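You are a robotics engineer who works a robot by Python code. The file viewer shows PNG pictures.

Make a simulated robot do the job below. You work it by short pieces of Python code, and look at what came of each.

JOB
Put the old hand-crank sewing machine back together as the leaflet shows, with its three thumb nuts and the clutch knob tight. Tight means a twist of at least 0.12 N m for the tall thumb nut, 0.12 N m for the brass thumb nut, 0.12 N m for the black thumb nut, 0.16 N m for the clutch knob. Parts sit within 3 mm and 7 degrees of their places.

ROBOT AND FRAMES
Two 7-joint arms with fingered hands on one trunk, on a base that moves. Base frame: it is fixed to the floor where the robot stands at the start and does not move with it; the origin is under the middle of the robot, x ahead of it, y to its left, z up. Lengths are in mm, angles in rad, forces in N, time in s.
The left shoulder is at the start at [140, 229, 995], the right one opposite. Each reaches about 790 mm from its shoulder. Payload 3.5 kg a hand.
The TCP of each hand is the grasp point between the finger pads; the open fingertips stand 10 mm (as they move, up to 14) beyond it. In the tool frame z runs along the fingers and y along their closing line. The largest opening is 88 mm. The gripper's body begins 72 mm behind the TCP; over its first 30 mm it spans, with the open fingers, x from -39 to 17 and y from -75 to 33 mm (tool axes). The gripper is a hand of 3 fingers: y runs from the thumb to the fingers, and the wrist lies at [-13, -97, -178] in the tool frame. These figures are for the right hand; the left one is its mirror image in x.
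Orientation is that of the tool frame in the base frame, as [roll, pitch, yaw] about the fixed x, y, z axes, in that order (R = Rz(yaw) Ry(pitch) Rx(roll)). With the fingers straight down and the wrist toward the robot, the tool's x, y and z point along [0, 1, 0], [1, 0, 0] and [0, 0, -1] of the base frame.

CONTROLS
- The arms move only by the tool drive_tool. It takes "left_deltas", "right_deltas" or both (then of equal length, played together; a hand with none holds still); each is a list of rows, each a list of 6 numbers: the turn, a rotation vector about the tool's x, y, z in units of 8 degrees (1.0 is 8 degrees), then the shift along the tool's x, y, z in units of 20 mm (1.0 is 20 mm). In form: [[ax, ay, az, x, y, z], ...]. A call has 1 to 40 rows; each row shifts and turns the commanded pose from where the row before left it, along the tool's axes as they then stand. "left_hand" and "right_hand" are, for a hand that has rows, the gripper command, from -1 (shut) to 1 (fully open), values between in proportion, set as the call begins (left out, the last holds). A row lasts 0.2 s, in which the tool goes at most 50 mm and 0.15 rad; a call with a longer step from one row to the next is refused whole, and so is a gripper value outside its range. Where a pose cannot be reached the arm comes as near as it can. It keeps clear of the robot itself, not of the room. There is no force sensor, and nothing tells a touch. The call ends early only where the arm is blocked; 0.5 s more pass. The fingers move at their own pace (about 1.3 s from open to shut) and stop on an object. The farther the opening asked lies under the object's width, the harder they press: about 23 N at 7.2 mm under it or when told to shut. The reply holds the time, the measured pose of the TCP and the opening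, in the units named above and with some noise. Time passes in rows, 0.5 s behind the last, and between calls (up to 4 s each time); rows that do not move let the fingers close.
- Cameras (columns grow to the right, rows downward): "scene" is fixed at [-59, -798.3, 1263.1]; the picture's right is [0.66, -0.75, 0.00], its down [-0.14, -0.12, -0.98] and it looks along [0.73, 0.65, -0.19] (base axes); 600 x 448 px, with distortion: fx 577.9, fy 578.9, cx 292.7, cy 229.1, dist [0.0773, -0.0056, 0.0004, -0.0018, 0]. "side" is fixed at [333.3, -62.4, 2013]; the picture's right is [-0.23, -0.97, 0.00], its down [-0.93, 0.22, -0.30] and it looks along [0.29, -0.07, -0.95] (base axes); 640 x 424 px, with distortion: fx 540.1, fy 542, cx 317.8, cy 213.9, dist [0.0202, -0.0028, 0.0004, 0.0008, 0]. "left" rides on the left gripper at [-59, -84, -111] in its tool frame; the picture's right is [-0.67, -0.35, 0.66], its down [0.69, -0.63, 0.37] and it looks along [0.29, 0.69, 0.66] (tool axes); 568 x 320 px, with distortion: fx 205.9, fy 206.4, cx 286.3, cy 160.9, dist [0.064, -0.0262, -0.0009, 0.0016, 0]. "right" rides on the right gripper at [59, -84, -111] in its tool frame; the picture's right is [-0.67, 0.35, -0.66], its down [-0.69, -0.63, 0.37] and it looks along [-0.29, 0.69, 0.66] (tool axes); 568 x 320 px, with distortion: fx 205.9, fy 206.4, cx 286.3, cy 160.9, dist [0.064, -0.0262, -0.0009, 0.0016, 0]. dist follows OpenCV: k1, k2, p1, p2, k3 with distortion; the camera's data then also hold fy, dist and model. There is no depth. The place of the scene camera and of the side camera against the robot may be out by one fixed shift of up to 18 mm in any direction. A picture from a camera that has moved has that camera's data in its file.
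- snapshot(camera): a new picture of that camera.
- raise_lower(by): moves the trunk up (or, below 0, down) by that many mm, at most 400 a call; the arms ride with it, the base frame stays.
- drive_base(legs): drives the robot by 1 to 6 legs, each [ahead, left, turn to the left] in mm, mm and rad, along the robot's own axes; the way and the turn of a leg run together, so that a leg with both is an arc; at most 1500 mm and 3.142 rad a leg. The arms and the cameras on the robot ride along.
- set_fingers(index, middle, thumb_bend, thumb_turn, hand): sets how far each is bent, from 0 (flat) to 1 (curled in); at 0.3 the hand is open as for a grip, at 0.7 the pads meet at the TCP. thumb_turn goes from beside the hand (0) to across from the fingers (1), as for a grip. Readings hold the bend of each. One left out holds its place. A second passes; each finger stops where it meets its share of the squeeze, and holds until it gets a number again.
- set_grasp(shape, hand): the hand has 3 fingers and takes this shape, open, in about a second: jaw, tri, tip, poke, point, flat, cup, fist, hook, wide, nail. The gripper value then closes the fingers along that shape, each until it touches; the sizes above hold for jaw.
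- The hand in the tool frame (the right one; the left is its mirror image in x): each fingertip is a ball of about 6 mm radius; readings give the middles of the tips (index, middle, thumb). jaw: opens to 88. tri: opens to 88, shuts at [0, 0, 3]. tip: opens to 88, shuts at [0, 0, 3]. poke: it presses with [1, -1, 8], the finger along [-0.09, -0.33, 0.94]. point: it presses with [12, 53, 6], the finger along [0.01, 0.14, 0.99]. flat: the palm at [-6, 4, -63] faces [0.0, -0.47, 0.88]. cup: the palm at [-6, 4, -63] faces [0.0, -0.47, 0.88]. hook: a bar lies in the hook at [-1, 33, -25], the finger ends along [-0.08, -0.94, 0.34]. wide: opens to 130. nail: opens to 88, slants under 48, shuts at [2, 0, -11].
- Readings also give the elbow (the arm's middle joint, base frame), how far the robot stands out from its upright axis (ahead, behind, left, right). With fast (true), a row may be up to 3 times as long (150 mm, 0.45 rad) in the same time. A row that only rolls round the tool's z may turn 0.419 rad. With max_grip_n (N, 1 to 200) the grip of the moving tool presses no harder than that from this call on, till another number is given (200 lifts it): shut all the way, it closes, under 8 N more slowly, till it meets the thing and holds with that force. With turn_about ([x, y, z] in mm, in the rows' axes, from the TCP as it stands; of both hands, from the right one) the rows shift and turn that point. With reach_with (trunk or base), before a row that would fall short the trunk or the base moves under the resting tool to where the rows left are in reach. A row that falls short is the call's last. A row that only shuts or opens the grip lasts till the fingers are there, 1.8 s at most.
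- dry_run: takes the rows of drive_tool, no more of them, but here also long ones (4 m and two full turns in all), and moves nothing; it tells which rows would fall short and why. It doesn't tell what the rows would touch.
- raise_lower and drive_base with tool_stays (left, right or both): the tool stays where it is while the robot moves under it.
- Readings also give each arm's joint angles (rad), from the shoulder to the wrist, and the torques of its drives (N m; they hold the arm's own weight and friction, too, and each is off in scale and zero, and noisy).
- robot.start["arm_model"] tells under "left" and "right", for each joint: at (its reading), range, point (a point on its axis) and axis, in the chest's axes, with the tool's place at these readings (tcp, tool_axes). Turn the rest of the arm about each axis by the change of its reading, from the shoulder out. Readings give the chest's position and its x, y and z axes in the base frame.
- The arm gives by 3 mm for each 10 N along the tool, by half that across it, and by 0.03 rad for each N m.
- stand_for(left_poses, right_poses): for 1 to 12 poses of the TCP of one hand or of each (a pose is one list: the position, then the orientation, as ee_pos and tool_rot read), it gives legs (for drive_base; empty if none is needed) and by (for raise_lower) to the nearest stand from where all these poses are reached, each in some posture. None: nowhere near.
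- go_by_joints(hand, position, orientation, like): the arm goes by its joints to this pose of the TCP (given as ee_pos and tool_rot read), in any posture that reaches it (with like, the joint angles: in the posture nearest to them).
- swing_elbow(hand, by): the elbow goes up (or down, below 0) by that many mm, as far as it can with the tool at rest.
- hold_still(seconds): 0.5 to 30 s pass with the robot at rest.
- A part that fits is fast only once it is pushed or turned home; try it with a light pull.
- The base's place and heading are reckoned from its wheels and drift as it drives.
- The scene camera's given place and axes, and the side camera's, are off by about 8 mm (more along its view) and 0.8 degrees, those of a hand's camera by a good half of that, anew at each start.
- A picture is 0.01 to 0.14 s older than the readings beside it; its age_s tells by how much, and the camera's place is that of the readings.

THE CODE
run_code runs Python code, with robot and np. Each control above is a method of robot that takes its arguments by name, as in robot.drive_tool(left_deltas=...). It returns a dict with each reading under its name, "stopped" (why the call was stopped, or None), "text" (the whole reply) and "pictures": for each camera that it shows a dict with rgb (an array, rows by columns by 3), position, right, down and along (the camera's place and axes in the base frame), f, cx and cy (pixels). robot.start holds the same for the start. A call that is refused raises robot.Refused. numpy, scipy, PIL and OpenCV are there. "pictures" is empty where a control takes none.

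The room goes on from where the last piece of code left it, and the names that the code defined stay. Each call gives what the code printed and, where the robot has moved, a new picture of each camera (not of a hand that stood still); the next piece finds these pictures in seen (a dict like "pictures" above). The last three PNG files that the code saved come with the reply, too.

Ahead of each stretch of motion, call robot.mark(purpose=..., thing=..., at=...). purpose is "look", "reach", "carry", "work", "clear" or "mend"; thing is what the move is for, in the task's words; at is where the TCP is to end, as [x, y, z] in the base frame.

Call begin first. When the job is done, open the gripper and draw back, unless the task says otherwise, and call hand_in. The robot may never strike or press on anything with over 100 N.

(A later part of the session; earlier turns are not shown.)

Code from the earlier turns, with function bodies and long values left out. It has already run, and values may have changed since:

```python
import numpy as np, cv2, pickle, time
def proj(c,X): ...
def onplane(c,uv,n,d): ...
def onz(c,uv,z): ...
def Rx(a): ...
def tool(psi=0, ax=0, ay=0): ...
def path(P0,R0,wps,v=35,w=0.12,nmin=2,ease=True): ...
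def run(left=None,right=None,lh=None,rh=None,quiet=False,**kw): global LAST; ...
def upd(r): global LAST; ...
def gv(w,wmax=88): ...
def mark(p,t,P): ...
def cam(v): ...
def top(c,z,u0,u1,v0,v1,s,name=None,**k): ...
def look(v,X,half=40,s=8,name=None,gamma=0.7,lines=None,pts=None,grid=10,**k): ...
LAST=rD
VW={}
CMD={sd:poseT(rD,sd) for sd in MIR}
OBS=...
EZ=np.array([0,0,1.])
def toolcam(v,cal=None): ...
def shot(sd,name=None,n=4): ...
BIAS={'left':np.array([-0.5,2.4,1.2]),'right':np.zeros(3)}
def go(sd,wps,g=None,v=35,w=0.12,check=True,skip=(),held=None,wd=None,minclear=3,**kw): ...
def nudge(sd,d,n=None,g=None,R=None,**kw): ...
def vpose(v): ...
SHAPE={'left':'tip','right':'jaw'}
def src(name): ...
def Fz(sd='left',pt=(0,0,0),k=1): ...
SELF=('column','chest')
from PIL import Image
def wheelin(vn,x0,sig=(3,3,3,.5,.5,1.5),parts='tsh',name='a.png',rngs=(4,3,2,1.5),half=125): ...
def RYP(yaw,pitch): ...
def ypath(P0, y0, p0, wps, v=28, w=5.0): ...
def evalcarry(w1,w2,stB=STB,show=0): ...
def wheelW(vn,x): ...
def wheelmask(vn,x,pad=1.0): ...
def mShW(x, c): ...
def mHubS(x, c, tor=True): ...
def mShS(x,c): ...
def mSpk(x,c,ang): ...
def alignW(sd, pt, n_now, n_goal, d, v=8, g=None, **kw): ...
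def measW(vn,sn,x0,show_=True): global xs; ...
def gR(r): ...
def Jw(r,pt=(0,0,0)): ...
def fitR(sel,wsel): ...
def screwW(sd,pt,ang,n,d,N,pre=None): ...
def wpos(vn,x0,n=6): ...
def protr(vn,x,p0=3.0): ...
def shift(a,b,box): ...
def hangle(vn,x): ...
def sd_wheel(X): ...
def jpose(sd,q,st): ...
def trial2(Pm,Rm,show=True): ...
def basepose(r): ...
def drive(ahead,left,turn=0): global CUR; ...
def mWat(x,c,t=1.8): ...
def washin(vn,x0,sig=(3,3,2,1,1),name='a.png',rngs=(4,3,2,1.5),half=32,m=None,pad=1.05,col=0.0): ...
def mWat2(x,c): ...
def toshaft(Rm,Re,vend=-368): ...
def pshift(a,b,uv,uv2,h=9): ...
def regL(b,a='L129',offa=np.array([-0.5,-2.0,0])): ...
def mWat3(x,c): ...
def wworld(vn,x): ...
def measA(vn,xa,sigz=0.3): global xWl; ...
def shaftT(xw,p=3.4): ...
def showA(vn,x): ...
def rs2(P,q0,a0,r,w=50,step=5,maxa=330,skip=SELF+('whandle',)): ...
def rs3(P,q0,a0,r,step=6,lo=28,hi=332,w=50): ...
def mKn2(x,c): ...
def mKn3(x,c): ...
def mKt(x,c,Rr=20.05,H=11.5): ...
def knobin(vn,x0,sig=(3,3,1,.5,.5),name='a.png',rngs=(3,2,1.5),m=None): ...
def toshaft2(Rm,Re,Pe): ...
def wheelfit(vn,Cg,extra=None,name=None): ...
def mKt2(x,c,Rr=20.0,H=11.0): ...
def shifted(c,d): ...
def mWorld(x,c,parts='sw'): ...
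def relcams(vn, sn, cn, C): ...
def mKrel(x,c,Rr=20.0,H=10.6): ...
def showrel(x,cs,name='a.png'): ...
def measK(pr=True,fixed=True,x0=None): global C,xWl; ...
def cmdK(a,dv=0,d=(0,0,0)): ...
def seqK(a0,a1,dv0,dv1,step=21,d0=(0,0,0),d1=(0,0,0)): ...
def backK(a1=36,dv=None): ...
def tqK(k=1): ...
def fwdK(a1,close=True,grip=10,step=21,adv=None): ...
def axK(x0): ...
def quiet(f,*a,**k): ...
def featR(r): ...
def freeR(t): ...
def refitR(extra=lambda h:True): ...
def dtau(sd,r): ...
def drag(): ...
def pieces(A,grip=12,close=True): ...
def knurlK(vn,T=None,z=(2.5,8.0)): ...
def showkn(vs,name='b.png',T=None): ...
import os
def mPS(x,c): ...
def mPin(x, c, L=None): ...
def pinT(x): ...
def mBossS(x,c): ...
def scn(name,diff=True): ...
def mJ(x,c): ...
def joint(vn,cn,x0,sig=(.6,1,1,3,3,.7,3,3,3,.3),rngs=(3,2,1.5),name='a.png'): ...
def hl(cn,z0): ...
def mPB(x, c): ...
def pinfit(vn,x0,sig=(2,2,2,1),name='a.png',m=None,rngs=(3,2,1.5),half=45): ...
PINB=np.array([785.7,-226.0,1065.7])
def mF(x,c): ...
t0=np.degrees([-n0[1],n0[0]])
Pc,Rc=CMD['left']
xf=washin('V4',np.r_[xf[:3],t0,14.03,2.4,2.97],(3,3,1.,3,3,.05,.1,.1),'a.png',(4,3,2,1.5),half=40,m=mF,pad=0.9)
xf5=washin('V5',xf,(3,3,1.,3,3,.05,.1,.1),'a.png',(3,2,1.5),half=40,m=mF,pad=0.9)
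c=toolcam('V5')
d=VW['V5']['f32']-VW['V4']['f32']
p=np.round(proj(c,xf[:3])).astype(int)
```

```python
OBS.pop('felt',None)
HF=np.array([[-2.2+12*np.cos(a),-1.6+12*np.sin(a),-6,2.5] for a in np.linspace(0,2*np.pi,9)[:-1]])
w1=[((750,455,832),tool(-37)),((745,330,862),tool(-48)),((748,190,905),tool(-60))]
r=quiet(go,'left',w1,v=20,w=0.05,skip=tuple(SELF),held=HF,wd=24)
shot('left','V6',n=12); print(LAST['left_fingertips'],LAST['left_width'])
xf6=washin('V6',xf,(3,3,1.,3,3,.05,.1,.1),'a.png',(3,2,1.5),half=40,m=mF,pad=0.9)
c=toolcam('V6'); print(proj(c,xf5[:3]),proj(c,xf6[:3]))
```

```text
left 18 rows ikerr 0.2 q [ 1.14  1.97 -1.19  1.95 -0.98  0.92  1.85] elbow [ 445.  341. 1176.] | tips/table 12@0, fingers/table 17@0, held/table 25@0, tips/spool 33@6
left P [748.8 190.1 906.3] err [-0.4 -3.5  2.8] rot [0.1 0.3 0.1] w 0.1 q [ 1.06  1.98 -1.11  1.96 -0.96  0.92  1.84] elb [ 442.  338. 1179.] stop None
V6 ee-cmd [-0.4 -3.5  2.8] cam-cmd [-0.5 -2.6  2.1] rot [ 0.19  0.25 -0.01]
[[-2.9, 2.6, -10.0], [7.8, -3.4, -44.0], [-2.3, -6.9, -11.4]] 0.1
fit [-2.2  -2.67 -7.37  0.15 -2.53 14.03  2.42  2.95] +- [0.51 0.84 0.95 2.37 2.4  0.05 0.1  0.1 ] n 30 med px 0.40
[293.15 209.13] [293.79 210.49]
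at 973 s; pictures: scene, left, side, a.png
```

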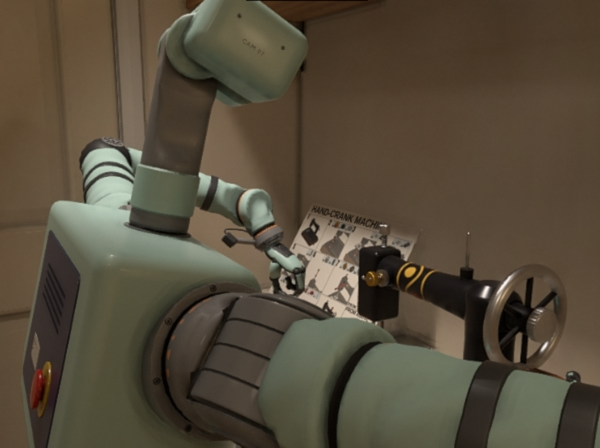

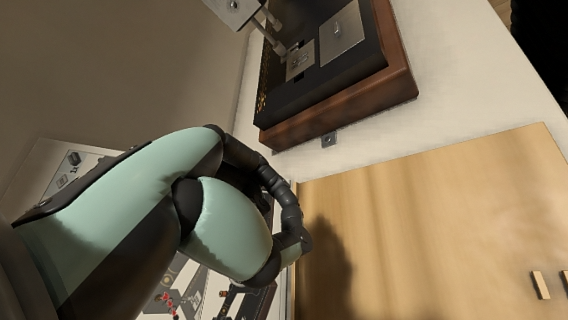

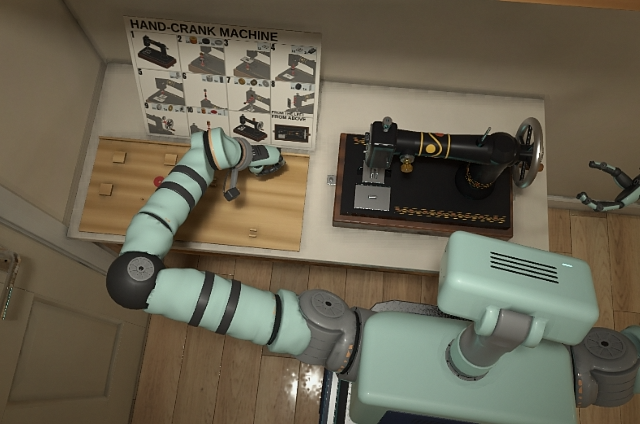

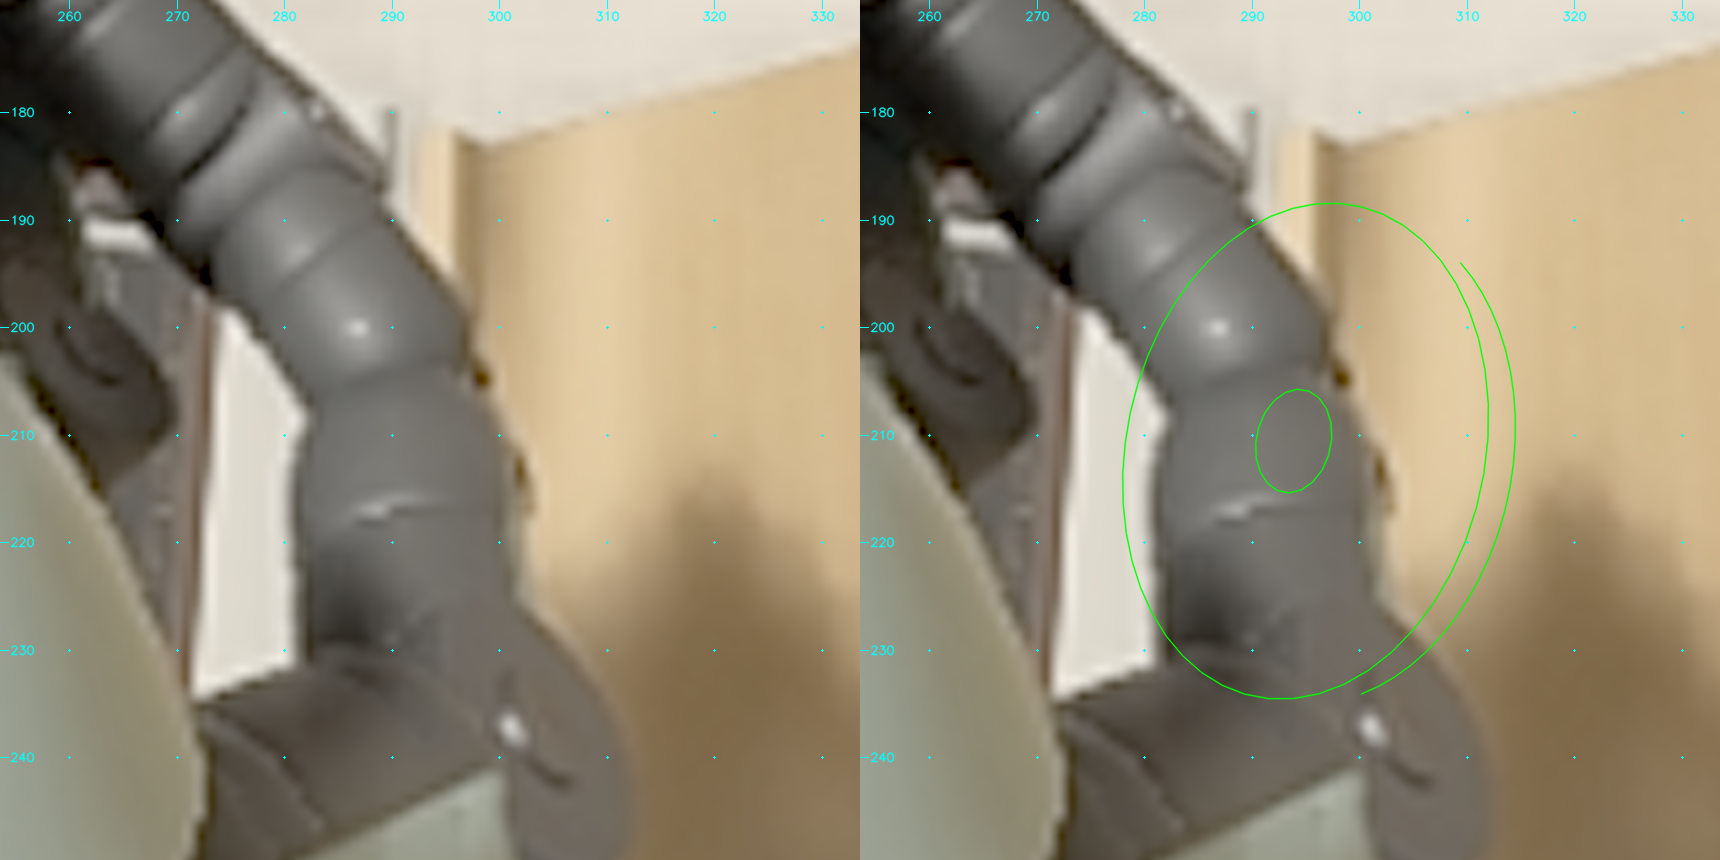

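```python
shot('side','SF1',n=12)
c1=cam('SF1'); c0_=cam('SB1')
def redc(c):
    f=c['f32']; m=(f[...,0]-f[...,1]>55)&(f[...,1]<80); m[:150]=0; m[:,200:]=0; m[215:]=0; ys,xs=np.nonzero(m); return xs.mean(),ys.mean(),len(xs),xs.min(),xs.max(),ys.min(),ys.max()
print(redc(c0_),redc(c1))
a=top(c0_,790.5,700,810,410,540,6,grid=10); b=top(c1,790.5,700,810,410,540,6,grid=10)
Image.fromarray(np.hstack([a,b])).save('a.png')
T=[np.array(v['r']['left_fingertips']) for k,v in VW.items() if v['sd']=='left' and v['r'].get('left_shape')=='jaw' and 18<v['r']['left_width']<36]
print(len(T),np.mean(T,0).round(1),np.std(T,0).round(1))
```

```text
(np.float64(151.09375), np.float64(177.82291666666666), 96, np.int64(146), np.int64(156), np.int64(173), np.int64(183)) (np.float64(157.43333333333334), np.float64(180.38333333333333), 60, np.int64(154), np.int64(162), np.int64(176), np.int64(185))
57 [[ -5.2  18.9   3.1]
 [  9.4  18.8   3. ]
 [ -0.1 -20.1   2.3]] [[0.5 2.7 0.6]
 [0.6 3.  0.4]
 [0.6 2.5 0.6]]
at 973 s; pictures: a.png
```

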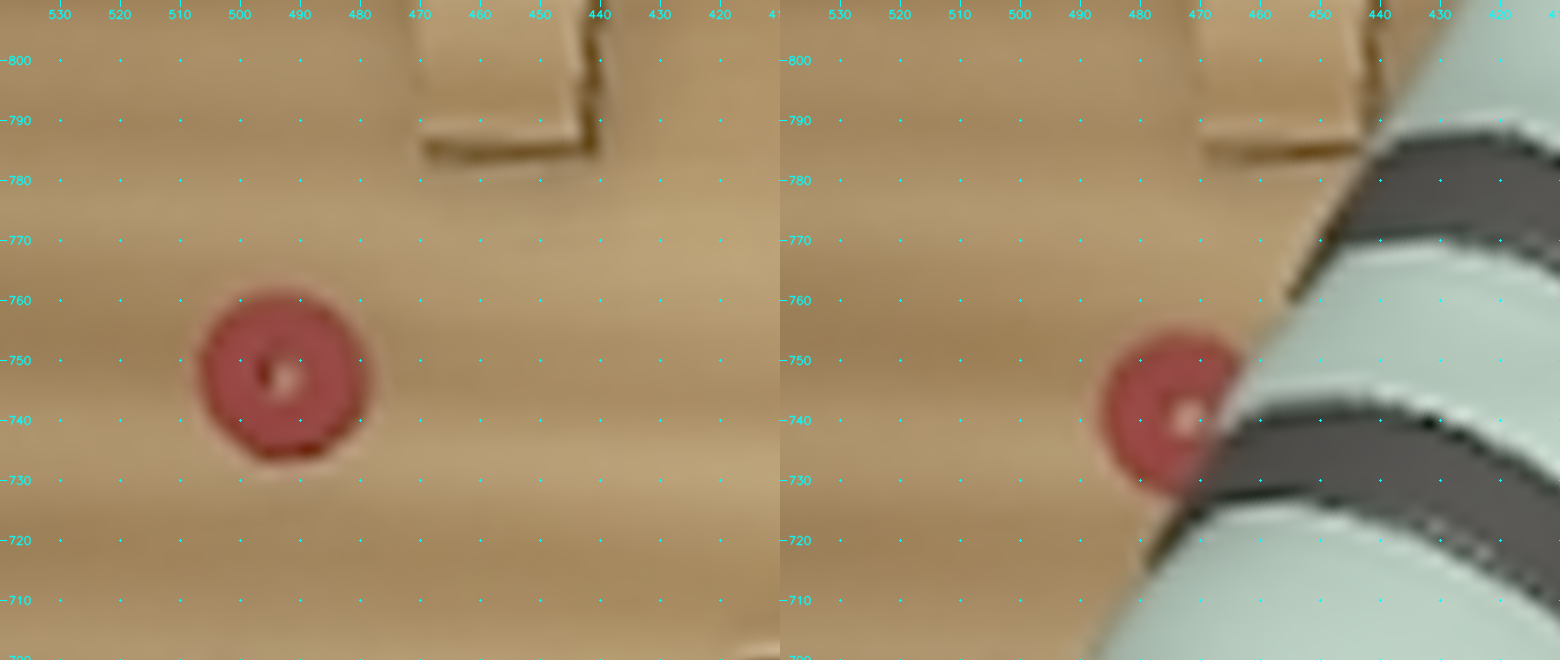

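```python
FE=np.array([745.8,466.2,790.4]); RF=tool(-38)@Rx(-1.2); BIAS['left']=np.array([-0.3,-3.6,2.3])
mark('mend','red felt',FE+[0,0,6])
r=upd(robot.set_grasp(shape='jaw',hand='left')); SHAPE['left']='jaw'
w1=[((746,400,862),tool(-43)@Rx(-1)),(FE+[0,0,22]-RF@[1.3,0,0],RF)]
r=quiet(go,'left',w1,g=gv(39),v=30,w=0.08,skip=tuple(SELF),wd=50,max_grip_n=40)
shot('left','V7',n=12); print(LAST['left_fingertips'],LAST['left_width'])
P,R=vpose('V7'); n0=R.T@-EZ; t0=np.degrees([-n0[1],n0[0]])
xf=washin('V7',np.r_[R.T@(FE-P),t0,14.03,2.4,2.97],(4,4,1,.2,.2,.05,.1,.1),'a.png',(6,4,2,1.5),half=36,m=mF)
print('felt world',P+R@xf[:3])
```

```text
left 11 rows ikerr 0.1 q [ 0.86  1.69 -1.41  0.86 -0.48  1.29  1.05] elbow [ 489.  347. 1100.] | tips/table 15@10, fingers/table 21@10, tips/peg 26@10, fingers/peg 28@10
left P [747.2 466.3 813. ] err [ 1.9 -2.5  2.9] rot [ 0.3 -0.1 -0.3] w 38.1 q [ 0.81  1.7  -1.34  0.88 -0.5   1.28  1.05] elb [ 487.  349. 1101.] stop None
V7 ee-cmd [ 1.9 -2.5  2.9] cam-cmd [-0.1 -1.7  1. ] rot [ 0.4   0.13 -0.33]
[[-5.5, 25.9, 2.7], [9.0, 25.7, 3.8], [0.8, -26.5, 3.3]] 38.1
fit [-0.98 -0.37 21.55  0.86 -0.22 14.03  2.4   2.98] +- [0.3  0.39 0.71 0.2  0.2  0.05 0.1  0.09] n 81 med px 0.09
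felt world [745.62 466.   790.49]
at 977 s; pictures: scene, left, side, a.png
```

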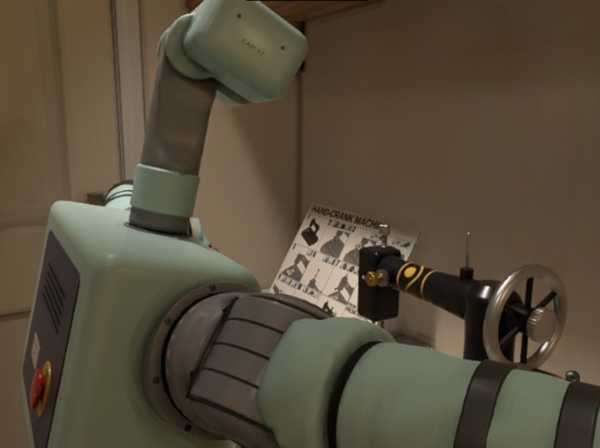

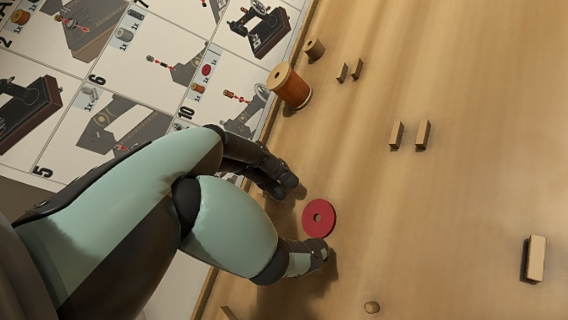

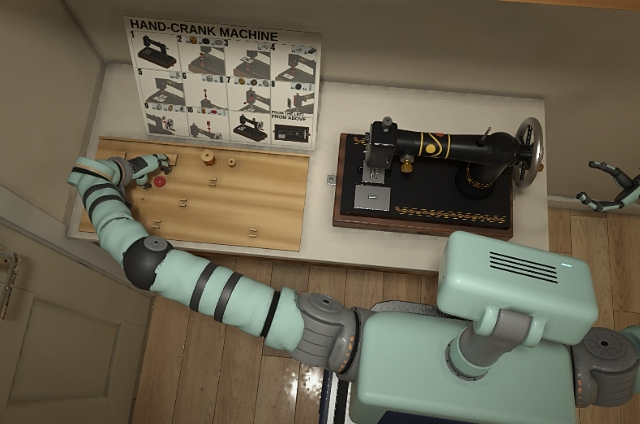

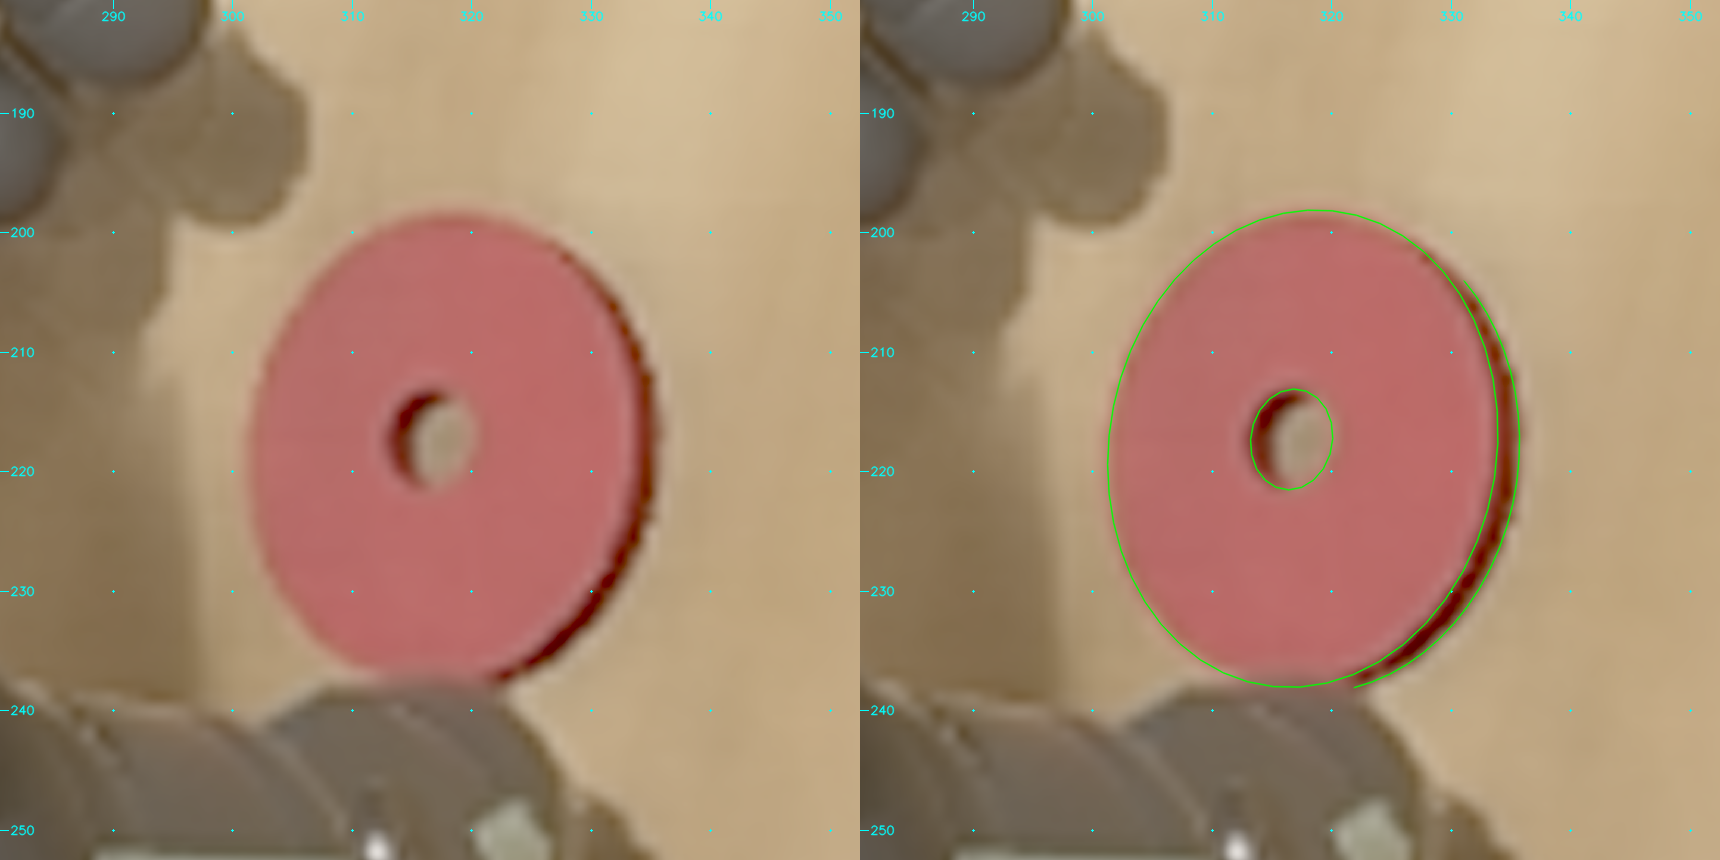

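```python
P,R=vpose('V7'); d=R@np.array([-2.5,-0.4,15.0])
Pc,Rc=CMD['left']
r=quiet(run,left=path(Pc,Rc,[(Pc+d*[1,1,0.5],Rc),(Pc+d,Rc)],v=6),lh=gv(33))
shot('left','V8',n=12); print(LAST['left_fingertips'],Fz('left'))
xf=washin('V8',np.r_[1.5,0,7,t0,14.03,2.4,2.97],(4,4,1.5,.2,.2,.05,.1,.1),'a.png',(5,3,2,1.5),half=40,m=mF,pad=0.9)
P,R=vpose('V8'); print('felt world',P+R@xf[:3])
```

```text
left P [744.5 464.8 798.2] err [ 0.9 -2.2  3.1] rot [ 0.4  0.  -0.3] w 33.7 q [ 0.78  1.69 -1.34  0.88 -0.47  1.26  1.04] elb [ 488.  348. 1096.] stop None
V8 ee-cmd [ 0.9 -2.2  3.1] cam-cmd [ 1.3 -1.6  1.4] rot [ 0.39  0.02 -0.33]
[[-4.4, 22.0, 2.8], [9.2, 22.7, 3.1], [-0.7, -23.2, 1.8]] [0.1 0.3 2.1]
fit [ 2.04 -0.54  7.34  0.86 -0.23 14.03  2.4   2.97] +- [0.4  0.55 0.87 0.2  0.2  0.05 0.1  0.08] n 72 med px 0.11
felt world [745.69 466.99 790.02]
at 978 s; pictures: scene, left, side, a.png
```

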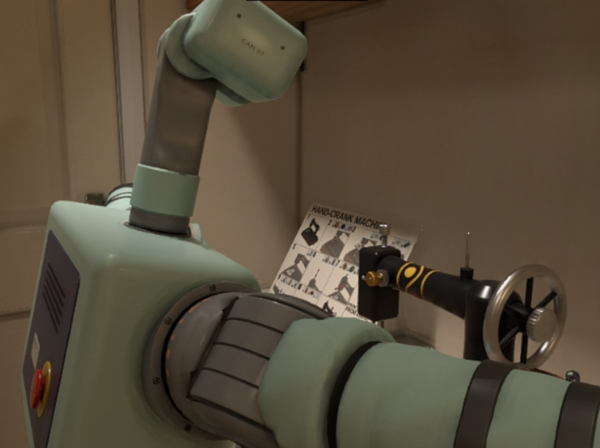

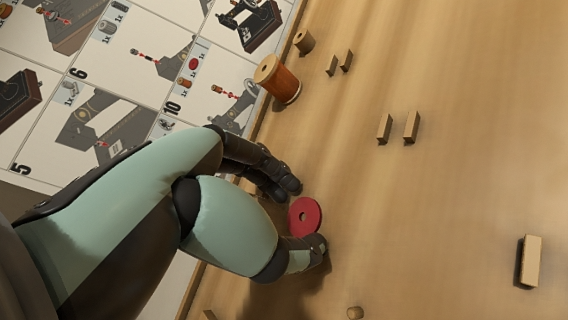

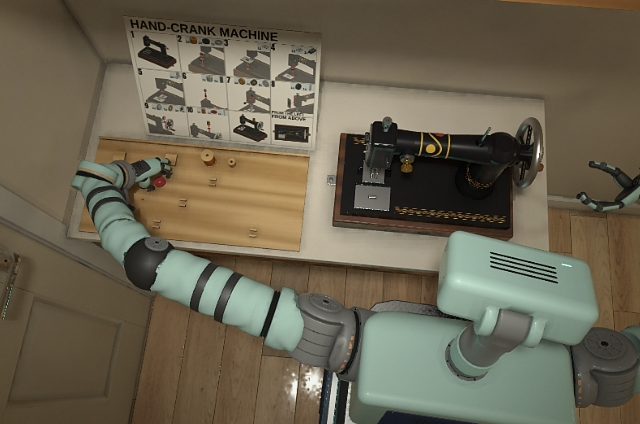

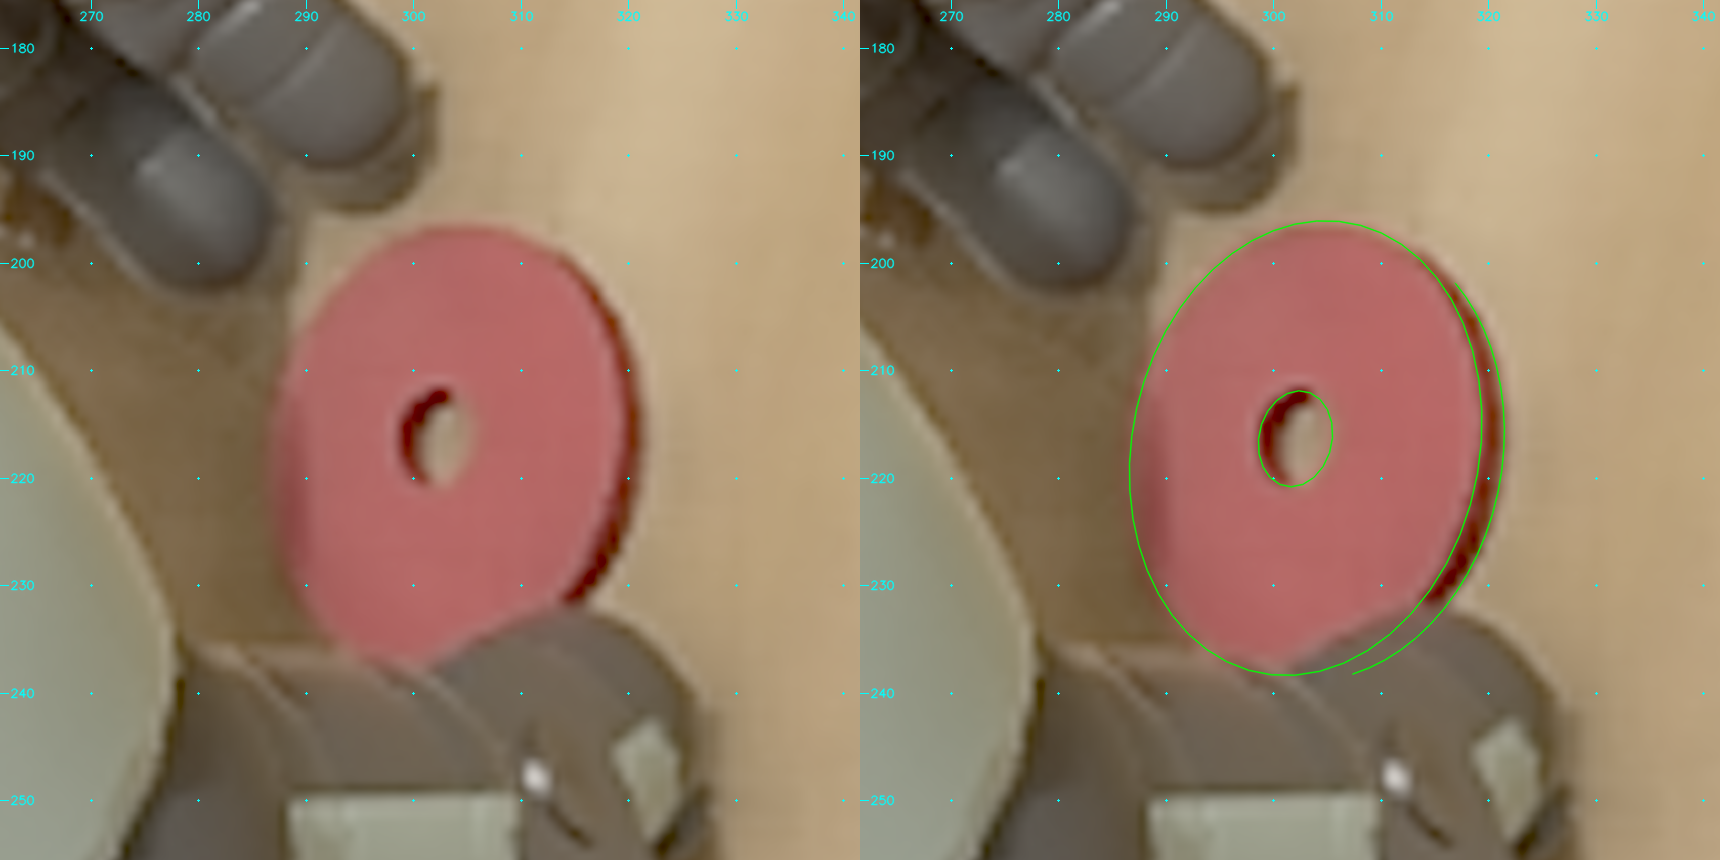

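```python
r=quiet(run,left=[CMD['left']],lh=-1,max_grip_n=4)
print(LAST['left_fingertips'],Fz('left'))
r=quiet(nudge,'left',[0,0,-10],n=4)
shot('left','V9',n=12); print(LAST['left_fingertips'],Fz('left'))
xf=washin('V9',np.r_[xf[:3]-[0,0,1],t0,14.03,2.4,2.97],(3,3,1.5,1,1,.05,.1,.1),'a.png',(4,3,2,1.5),half=40,m=mF,pad=0.9)
P,R=vpose('V9'); print('felt world',P+R@xf[:3])
```

```text
left P [744.4 464.7 798.7] err [ 0.7 -2.3  3.6] rot [ 0.4  0.  -0.3] w 15.4 q [ 0.78  1.69 -1.34  0.88 -0.47  1.26  1.04] elb [ 486.  349. 1095.] stop None
[[-5.1, 11.3, 2.7], [8.7, 9.3, 3.5], [-0.1, -16.7, 2.1]] [ 0.2 -0.2  2.5]
left P [743.9 464.3 797.7] err [ 0.2 -2.7 12.6] rot [ 0.9 -0.1 -0.2] w 13.8 q [ 0.78  1.67 -1.34  0.87 -0.48  1.26  1.04] elb [ 488.  350. 1091.] stop None
V9 ee-cmd [ 0.2 -2.7 12.6] cam-cmd [-1.6 -2.4 12.7] rot [ 0.81 -0.02 -0.19]
[[-5.2, 9.4, 1.5], [9.0, 10.7, 3.3], [-0.3, -14.8, 3.0]] [-3.7  2.2 23.8]
fit [ 0.97 -3.64  7.31  1.09 -0.3  14.03  2.4   2.98] +- [0.49 0.7  1.18 0.89 0.93 0.05 0.1  0.1 ] n 57 med px 0.18
felt world [740.84 467.46 790.37]
at 981 s; pictures: scene, left, side, a.png
```

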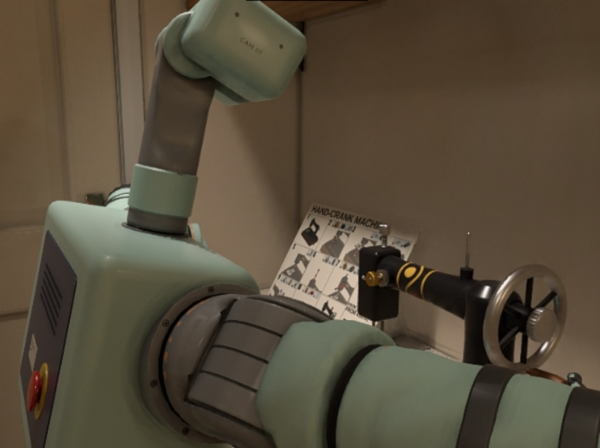

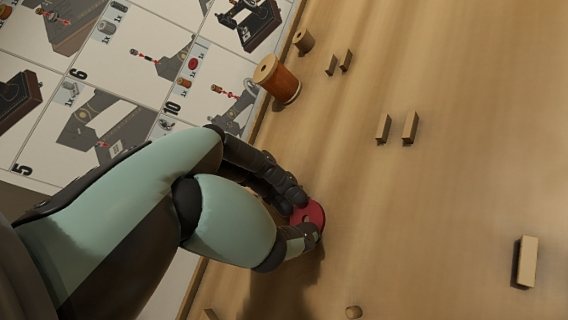

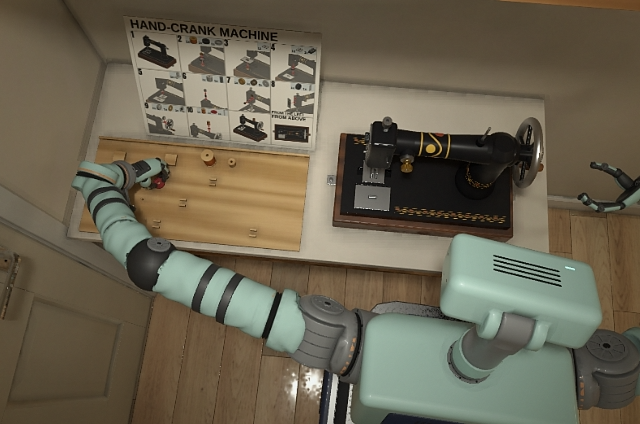

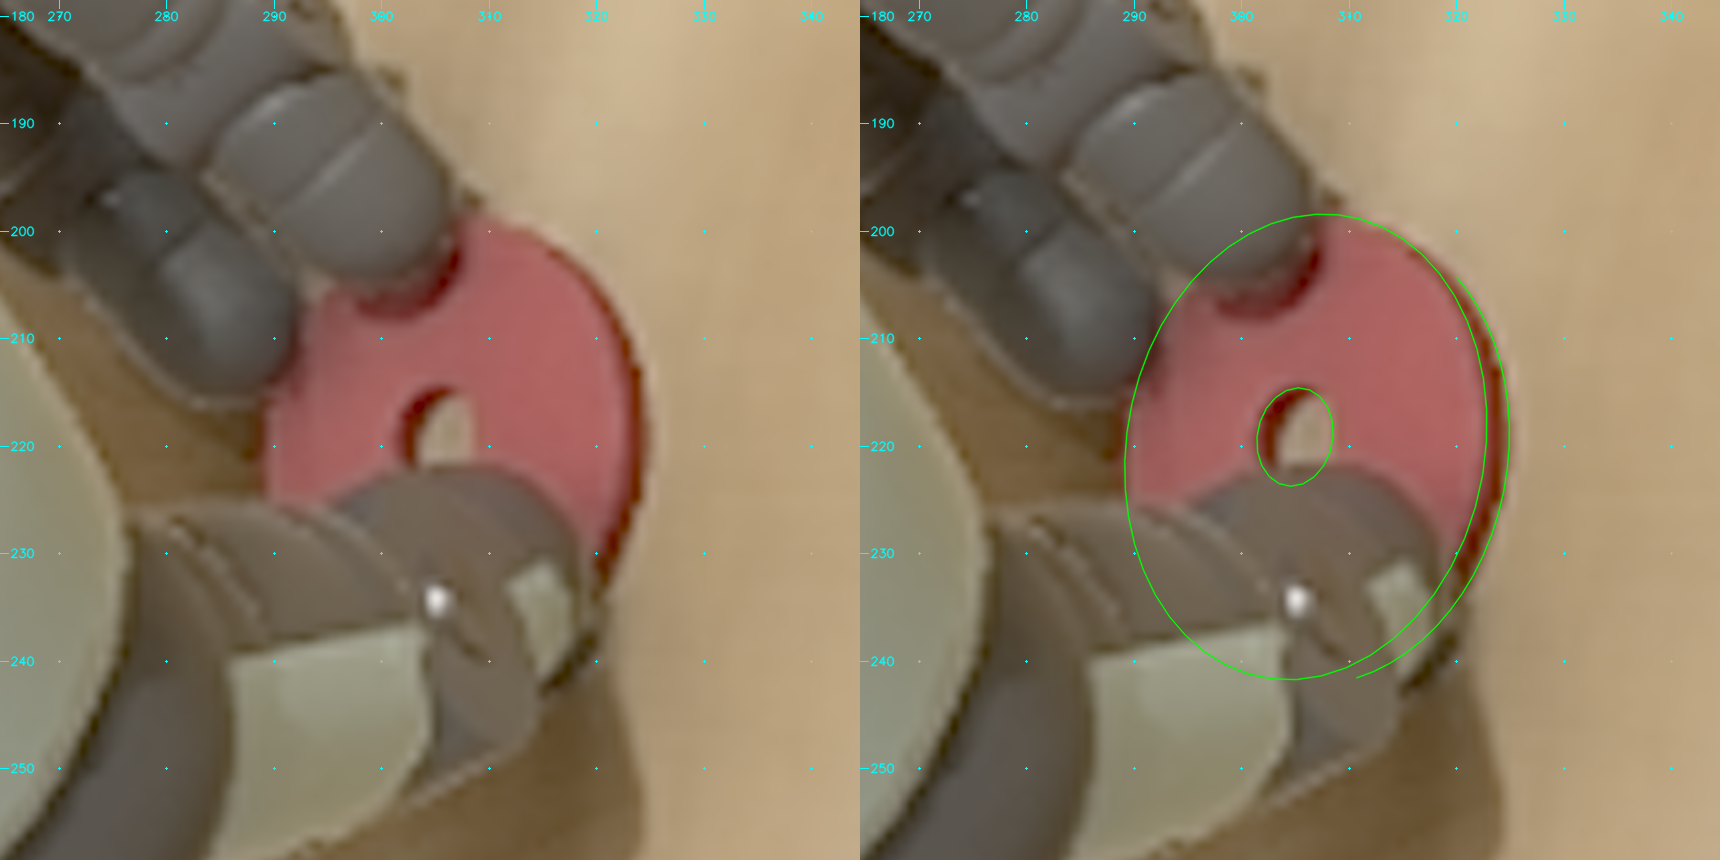

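```python
c=toolcam('V6'); T=np.array(VW['V6']['r']['left_fingertips'])
for nm,px,t in (('index',(298.7,205.2),T[0]),('thumb',(302.3,212.5),T[2]),('thumb2',(302.8,217),T[2])):
    for dx in (-5,-3.5,-2,0):
        X=onplane(c,np.array(px,float),np.array([t[0]+dx,0,0]),np.array([1.,0,0])); print(nm,dx,(X-t).round(1))
ims=[look(toolcam(k),np.array([-2,-1,-8.]),22,14,grid=0,gamma=0.6) for k in ('V6','V4','V2')]
Image.fromarray(np.hstack(ims)).save('a.png')
ims=[]
for k,X in (('CB13',[0,-2,78]),('CB17',[0,10,88]),('CB12',[0,0,56])):
    ims.append(look(scn(k),np.array(X,float),20,15,grid=0,gamma=0.6))
Image.fromarray(np.hstack(ims)).save('b.png')
Image.fromarray(np.hstack([top('V0',795.5,770,830,420,480,12,grid=10),top('V7',795.5,770,830,420,480,12,grid=10)])).save('c.png')
```

```text
index -5 [ 2.8  4.6 16.4]
index -3.5 [ 2.7  4.6 16.4]
index -2 [ 2.7  4.6 16.4]
index 0 [ 2.6  4.6 16.4]
thumb -5 [ 2.2  7.7 17.7]
thumb -3.5 [ 2.1  7.7 17.7]
thumb -2 [ 2.1  7.7 17.7]
thumb 0 [ 1.9  7.7 17.7]
thumb2 -5 [ 2.2  3.5 15.4]
thumb2 -3.5 [ 2.1  3.5 15.4]
thumb2 -2 [ 2.1  3.5 15.4]
thumb2 0 [ 1.9  3.5 15.4]
at 981 s; pictures: a.png, b.png, c.png
```

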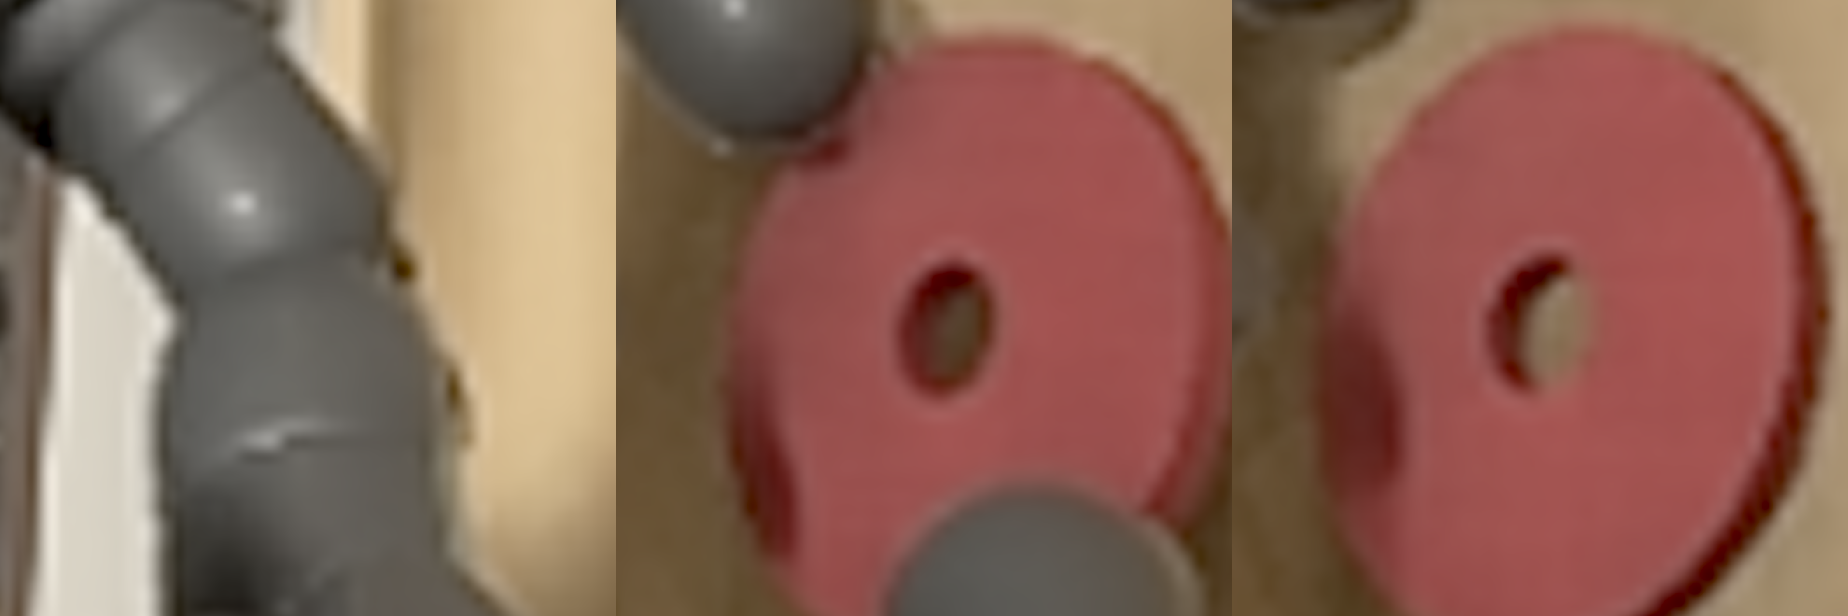

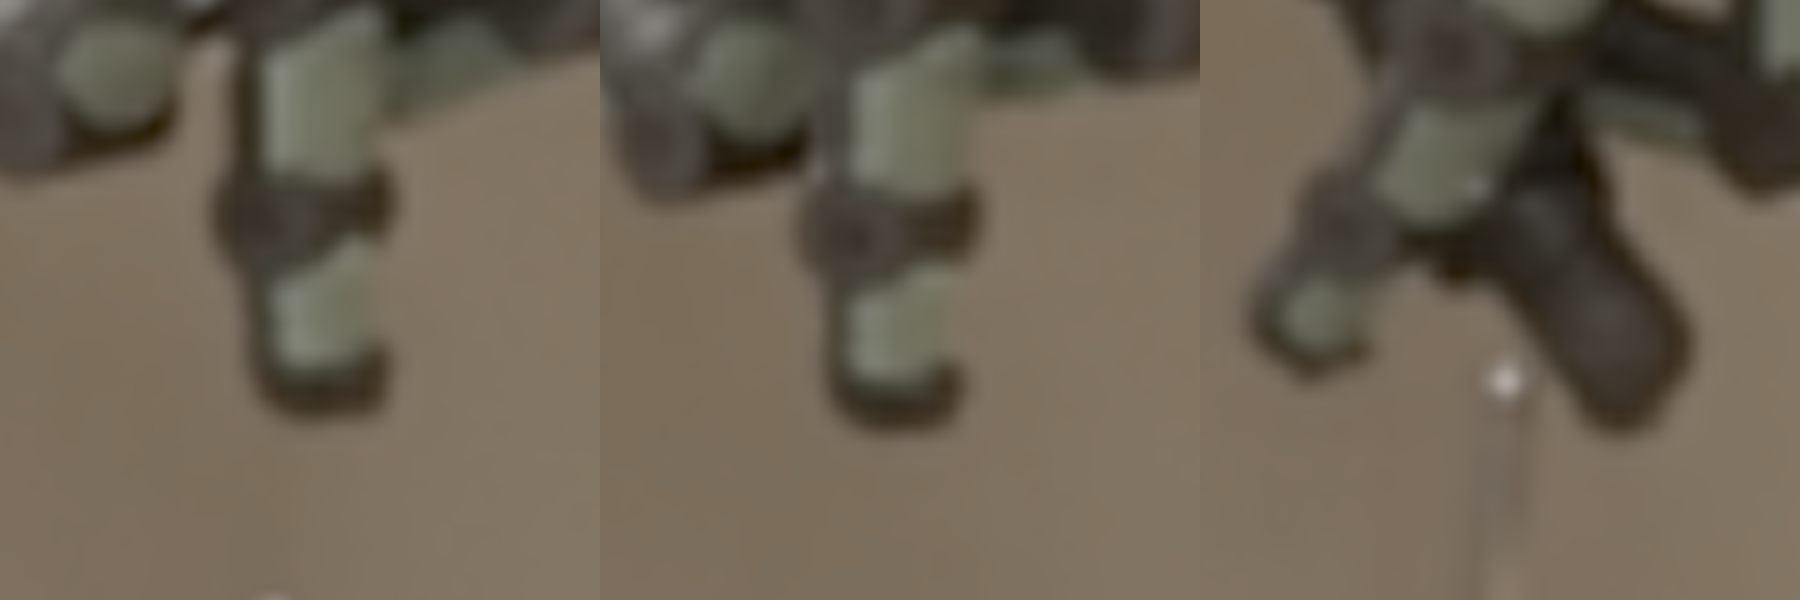

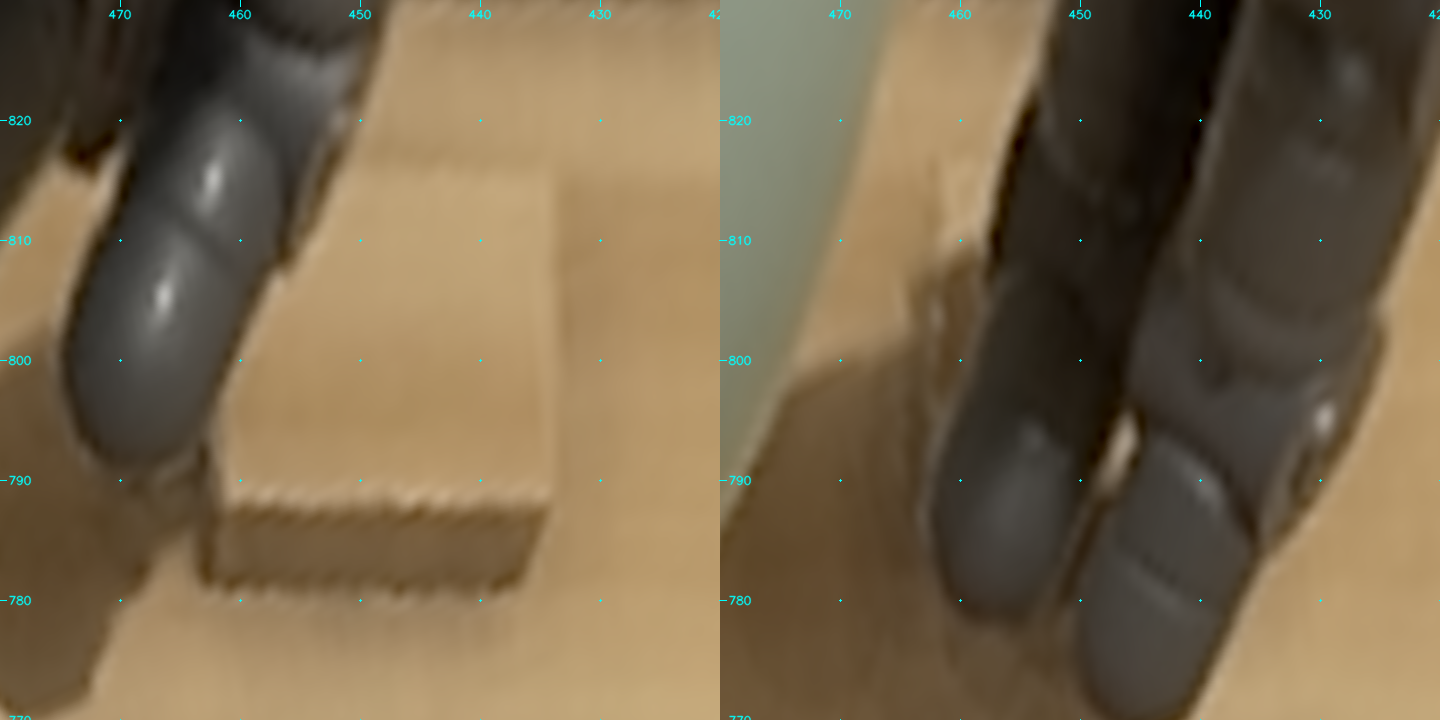

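```python
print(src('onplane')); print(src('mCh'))
c=toolcam('V6')
def ray(c,px):
    X=onz(c,np.array(px,float),0.); return np.array(X).reshape(3)-c['position']
for nm,px,t in (('index',(298.7,205.2),T[0]),('thumb',(302.3,212.5),T[2])):
    d=ray(c,px)
    for dx in (-5.5,-4.5,-3.5):
        X=c['position']+d*(t[0]+dx-c['position'][0])/d[0]; print(nm,dx,(X-t).round(1))
c=toolcam('V4'); T4=np.array(VW['V4']['r']['left_fingertips']); p=np.round(proj(c,np.array([-2,-1,-8.])))
for nm,q in (('idx far corner',(723-616,148)),('idx near corner',(882-616,60))):
    px=p-22+np.array(q)/14-0.5; d=ray(c,px)
    for z in (-5.5,-5,-4.5):
        X=c['position']+d*(z-c['position'][2])/d[2]; print(nm,z,X.round(1),(X-T4[0]).round(1),'r from felt centre %.1f'%np.hypot(X[0]+2.17,X[1]+1.58))
Image.fromarray(np.hstack([top('V0',795.5,670,730,375,435,12,grid=10),top('V7',795.5,670,730,375,435,12,grid=10)])).save('c.png')
```

```text
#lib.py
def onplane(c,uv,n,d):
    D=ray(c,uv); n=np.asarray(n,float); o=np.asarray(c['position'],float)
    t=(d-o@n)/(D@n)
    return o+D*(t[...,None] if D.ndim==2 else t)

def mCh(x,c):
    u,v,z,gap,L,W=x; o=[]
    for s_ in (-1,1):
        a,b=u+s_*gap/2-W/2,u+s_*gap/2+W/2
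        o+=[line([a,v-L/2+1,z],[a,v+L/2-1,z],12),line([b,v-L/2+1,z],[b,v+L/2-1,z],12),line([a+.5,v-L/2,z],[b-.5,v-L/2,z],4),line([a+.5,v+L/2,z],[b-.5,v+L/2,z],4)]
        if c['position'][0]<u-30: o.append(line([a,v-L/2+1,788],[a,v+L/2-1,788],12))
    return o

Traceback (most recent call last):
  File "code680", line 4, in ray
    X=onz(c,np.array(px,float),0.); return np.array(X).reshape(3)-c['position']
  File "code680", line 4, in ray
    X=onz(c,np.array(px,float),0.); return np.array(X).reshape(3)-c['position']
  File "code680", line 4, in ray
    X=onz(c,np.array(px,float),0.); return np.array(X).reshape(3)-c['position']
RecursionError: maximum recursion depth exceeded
at 981 s; pictures: none, as the robot has not moved
```

```python
import re as _re
t_=open('lib.py').read(); m_=_re.search(r'^def ray\(.*?(?=^\S)',t_[t_.index('def ray('):]+'\nX',_re.S|_re.M)
i_=t_.index('def ray('); ls_=t_[i_:].split('\n'); body=[ls_[0]]
for l_ in ls_[1:]:
    if l_ and not l_.startswith(' '): break
    body.append(l_)
print('\n'.join(body)); exec('\n'.join(body),globals())
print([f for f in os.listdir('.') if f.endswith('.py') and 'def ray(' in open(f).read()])
c=toolcam('V6')
for nm,px,t in (('index',(298.7,205.2),T[0]),('thumb',(302.3,212.5),T[2])):
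    for dx in (-5.5,-4.5,-3.5):
        X=onplane(c,np.array(px,float),[1,0,0],t[0]+dx); print(nm,dx,(X-t).round(1))
c=toolcam('V4'); T4=np.array(VW['V4']['r']['left_fingertips']); p=np.round(proj(c,np.array([-2,-1,-8.])))
for nm,q in (('idx far corner',(723-616,148)),('idx near corner',(882-616,60))):
    px=p-22+np.array(q)/14-0.5
    for z in (-5.5,-5,-4.5):
        X=onplane(c,px,[0,0,1],z); print(nm,z,X.round(1),(X-T4[0]).round(1),'r from felt centre %.1f'%np.hypot(X[0]+2.17,X[1]+1.58))
Image.fromarray(np.hstack([top('V0',795.5,670,730,375,435,12,grid=10),top('V7',795.5,670,730,375,435,12,grid=10)])).save('c.png')
```

```text
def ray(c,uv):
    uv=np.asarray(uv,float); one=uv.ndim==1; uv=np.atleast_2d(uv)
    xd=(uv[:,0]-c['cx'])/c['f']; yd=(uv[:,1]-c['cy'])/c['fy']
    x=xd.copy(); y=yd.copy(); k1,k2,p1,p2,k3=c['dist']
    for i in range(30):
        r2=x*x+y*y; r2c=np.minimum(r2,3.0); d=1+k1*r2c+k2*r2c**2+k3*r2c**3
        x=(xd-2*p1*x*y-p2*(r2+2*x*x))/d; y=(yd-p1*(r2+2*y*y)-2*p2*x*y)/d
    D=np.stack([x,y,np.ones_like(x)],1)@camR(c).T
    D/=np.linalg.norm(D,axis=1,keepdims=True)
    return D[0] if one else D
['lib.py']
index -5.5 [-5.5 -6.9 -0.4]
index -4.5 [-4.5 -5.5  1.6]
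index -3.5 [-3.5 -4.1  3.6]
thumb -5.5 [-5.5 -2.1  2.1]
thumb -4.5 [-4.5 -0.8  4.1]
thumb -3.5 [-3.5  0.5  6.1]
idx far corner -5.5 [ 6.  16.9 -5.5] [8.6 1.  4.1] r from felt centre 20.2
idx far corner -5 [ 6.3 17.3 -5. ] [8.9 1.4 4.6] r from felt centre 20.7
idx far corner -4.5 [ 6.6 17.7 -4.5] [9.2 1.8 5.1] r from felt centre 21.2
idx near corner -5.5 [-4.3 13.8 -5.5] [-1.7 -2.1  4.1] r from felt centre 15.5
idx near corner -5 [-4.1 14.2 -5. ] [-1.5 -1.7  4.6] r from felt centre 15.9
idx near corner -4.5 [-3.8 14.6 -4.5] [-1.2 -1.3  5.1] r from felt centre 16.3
at 981 s; pictures: c.png
```

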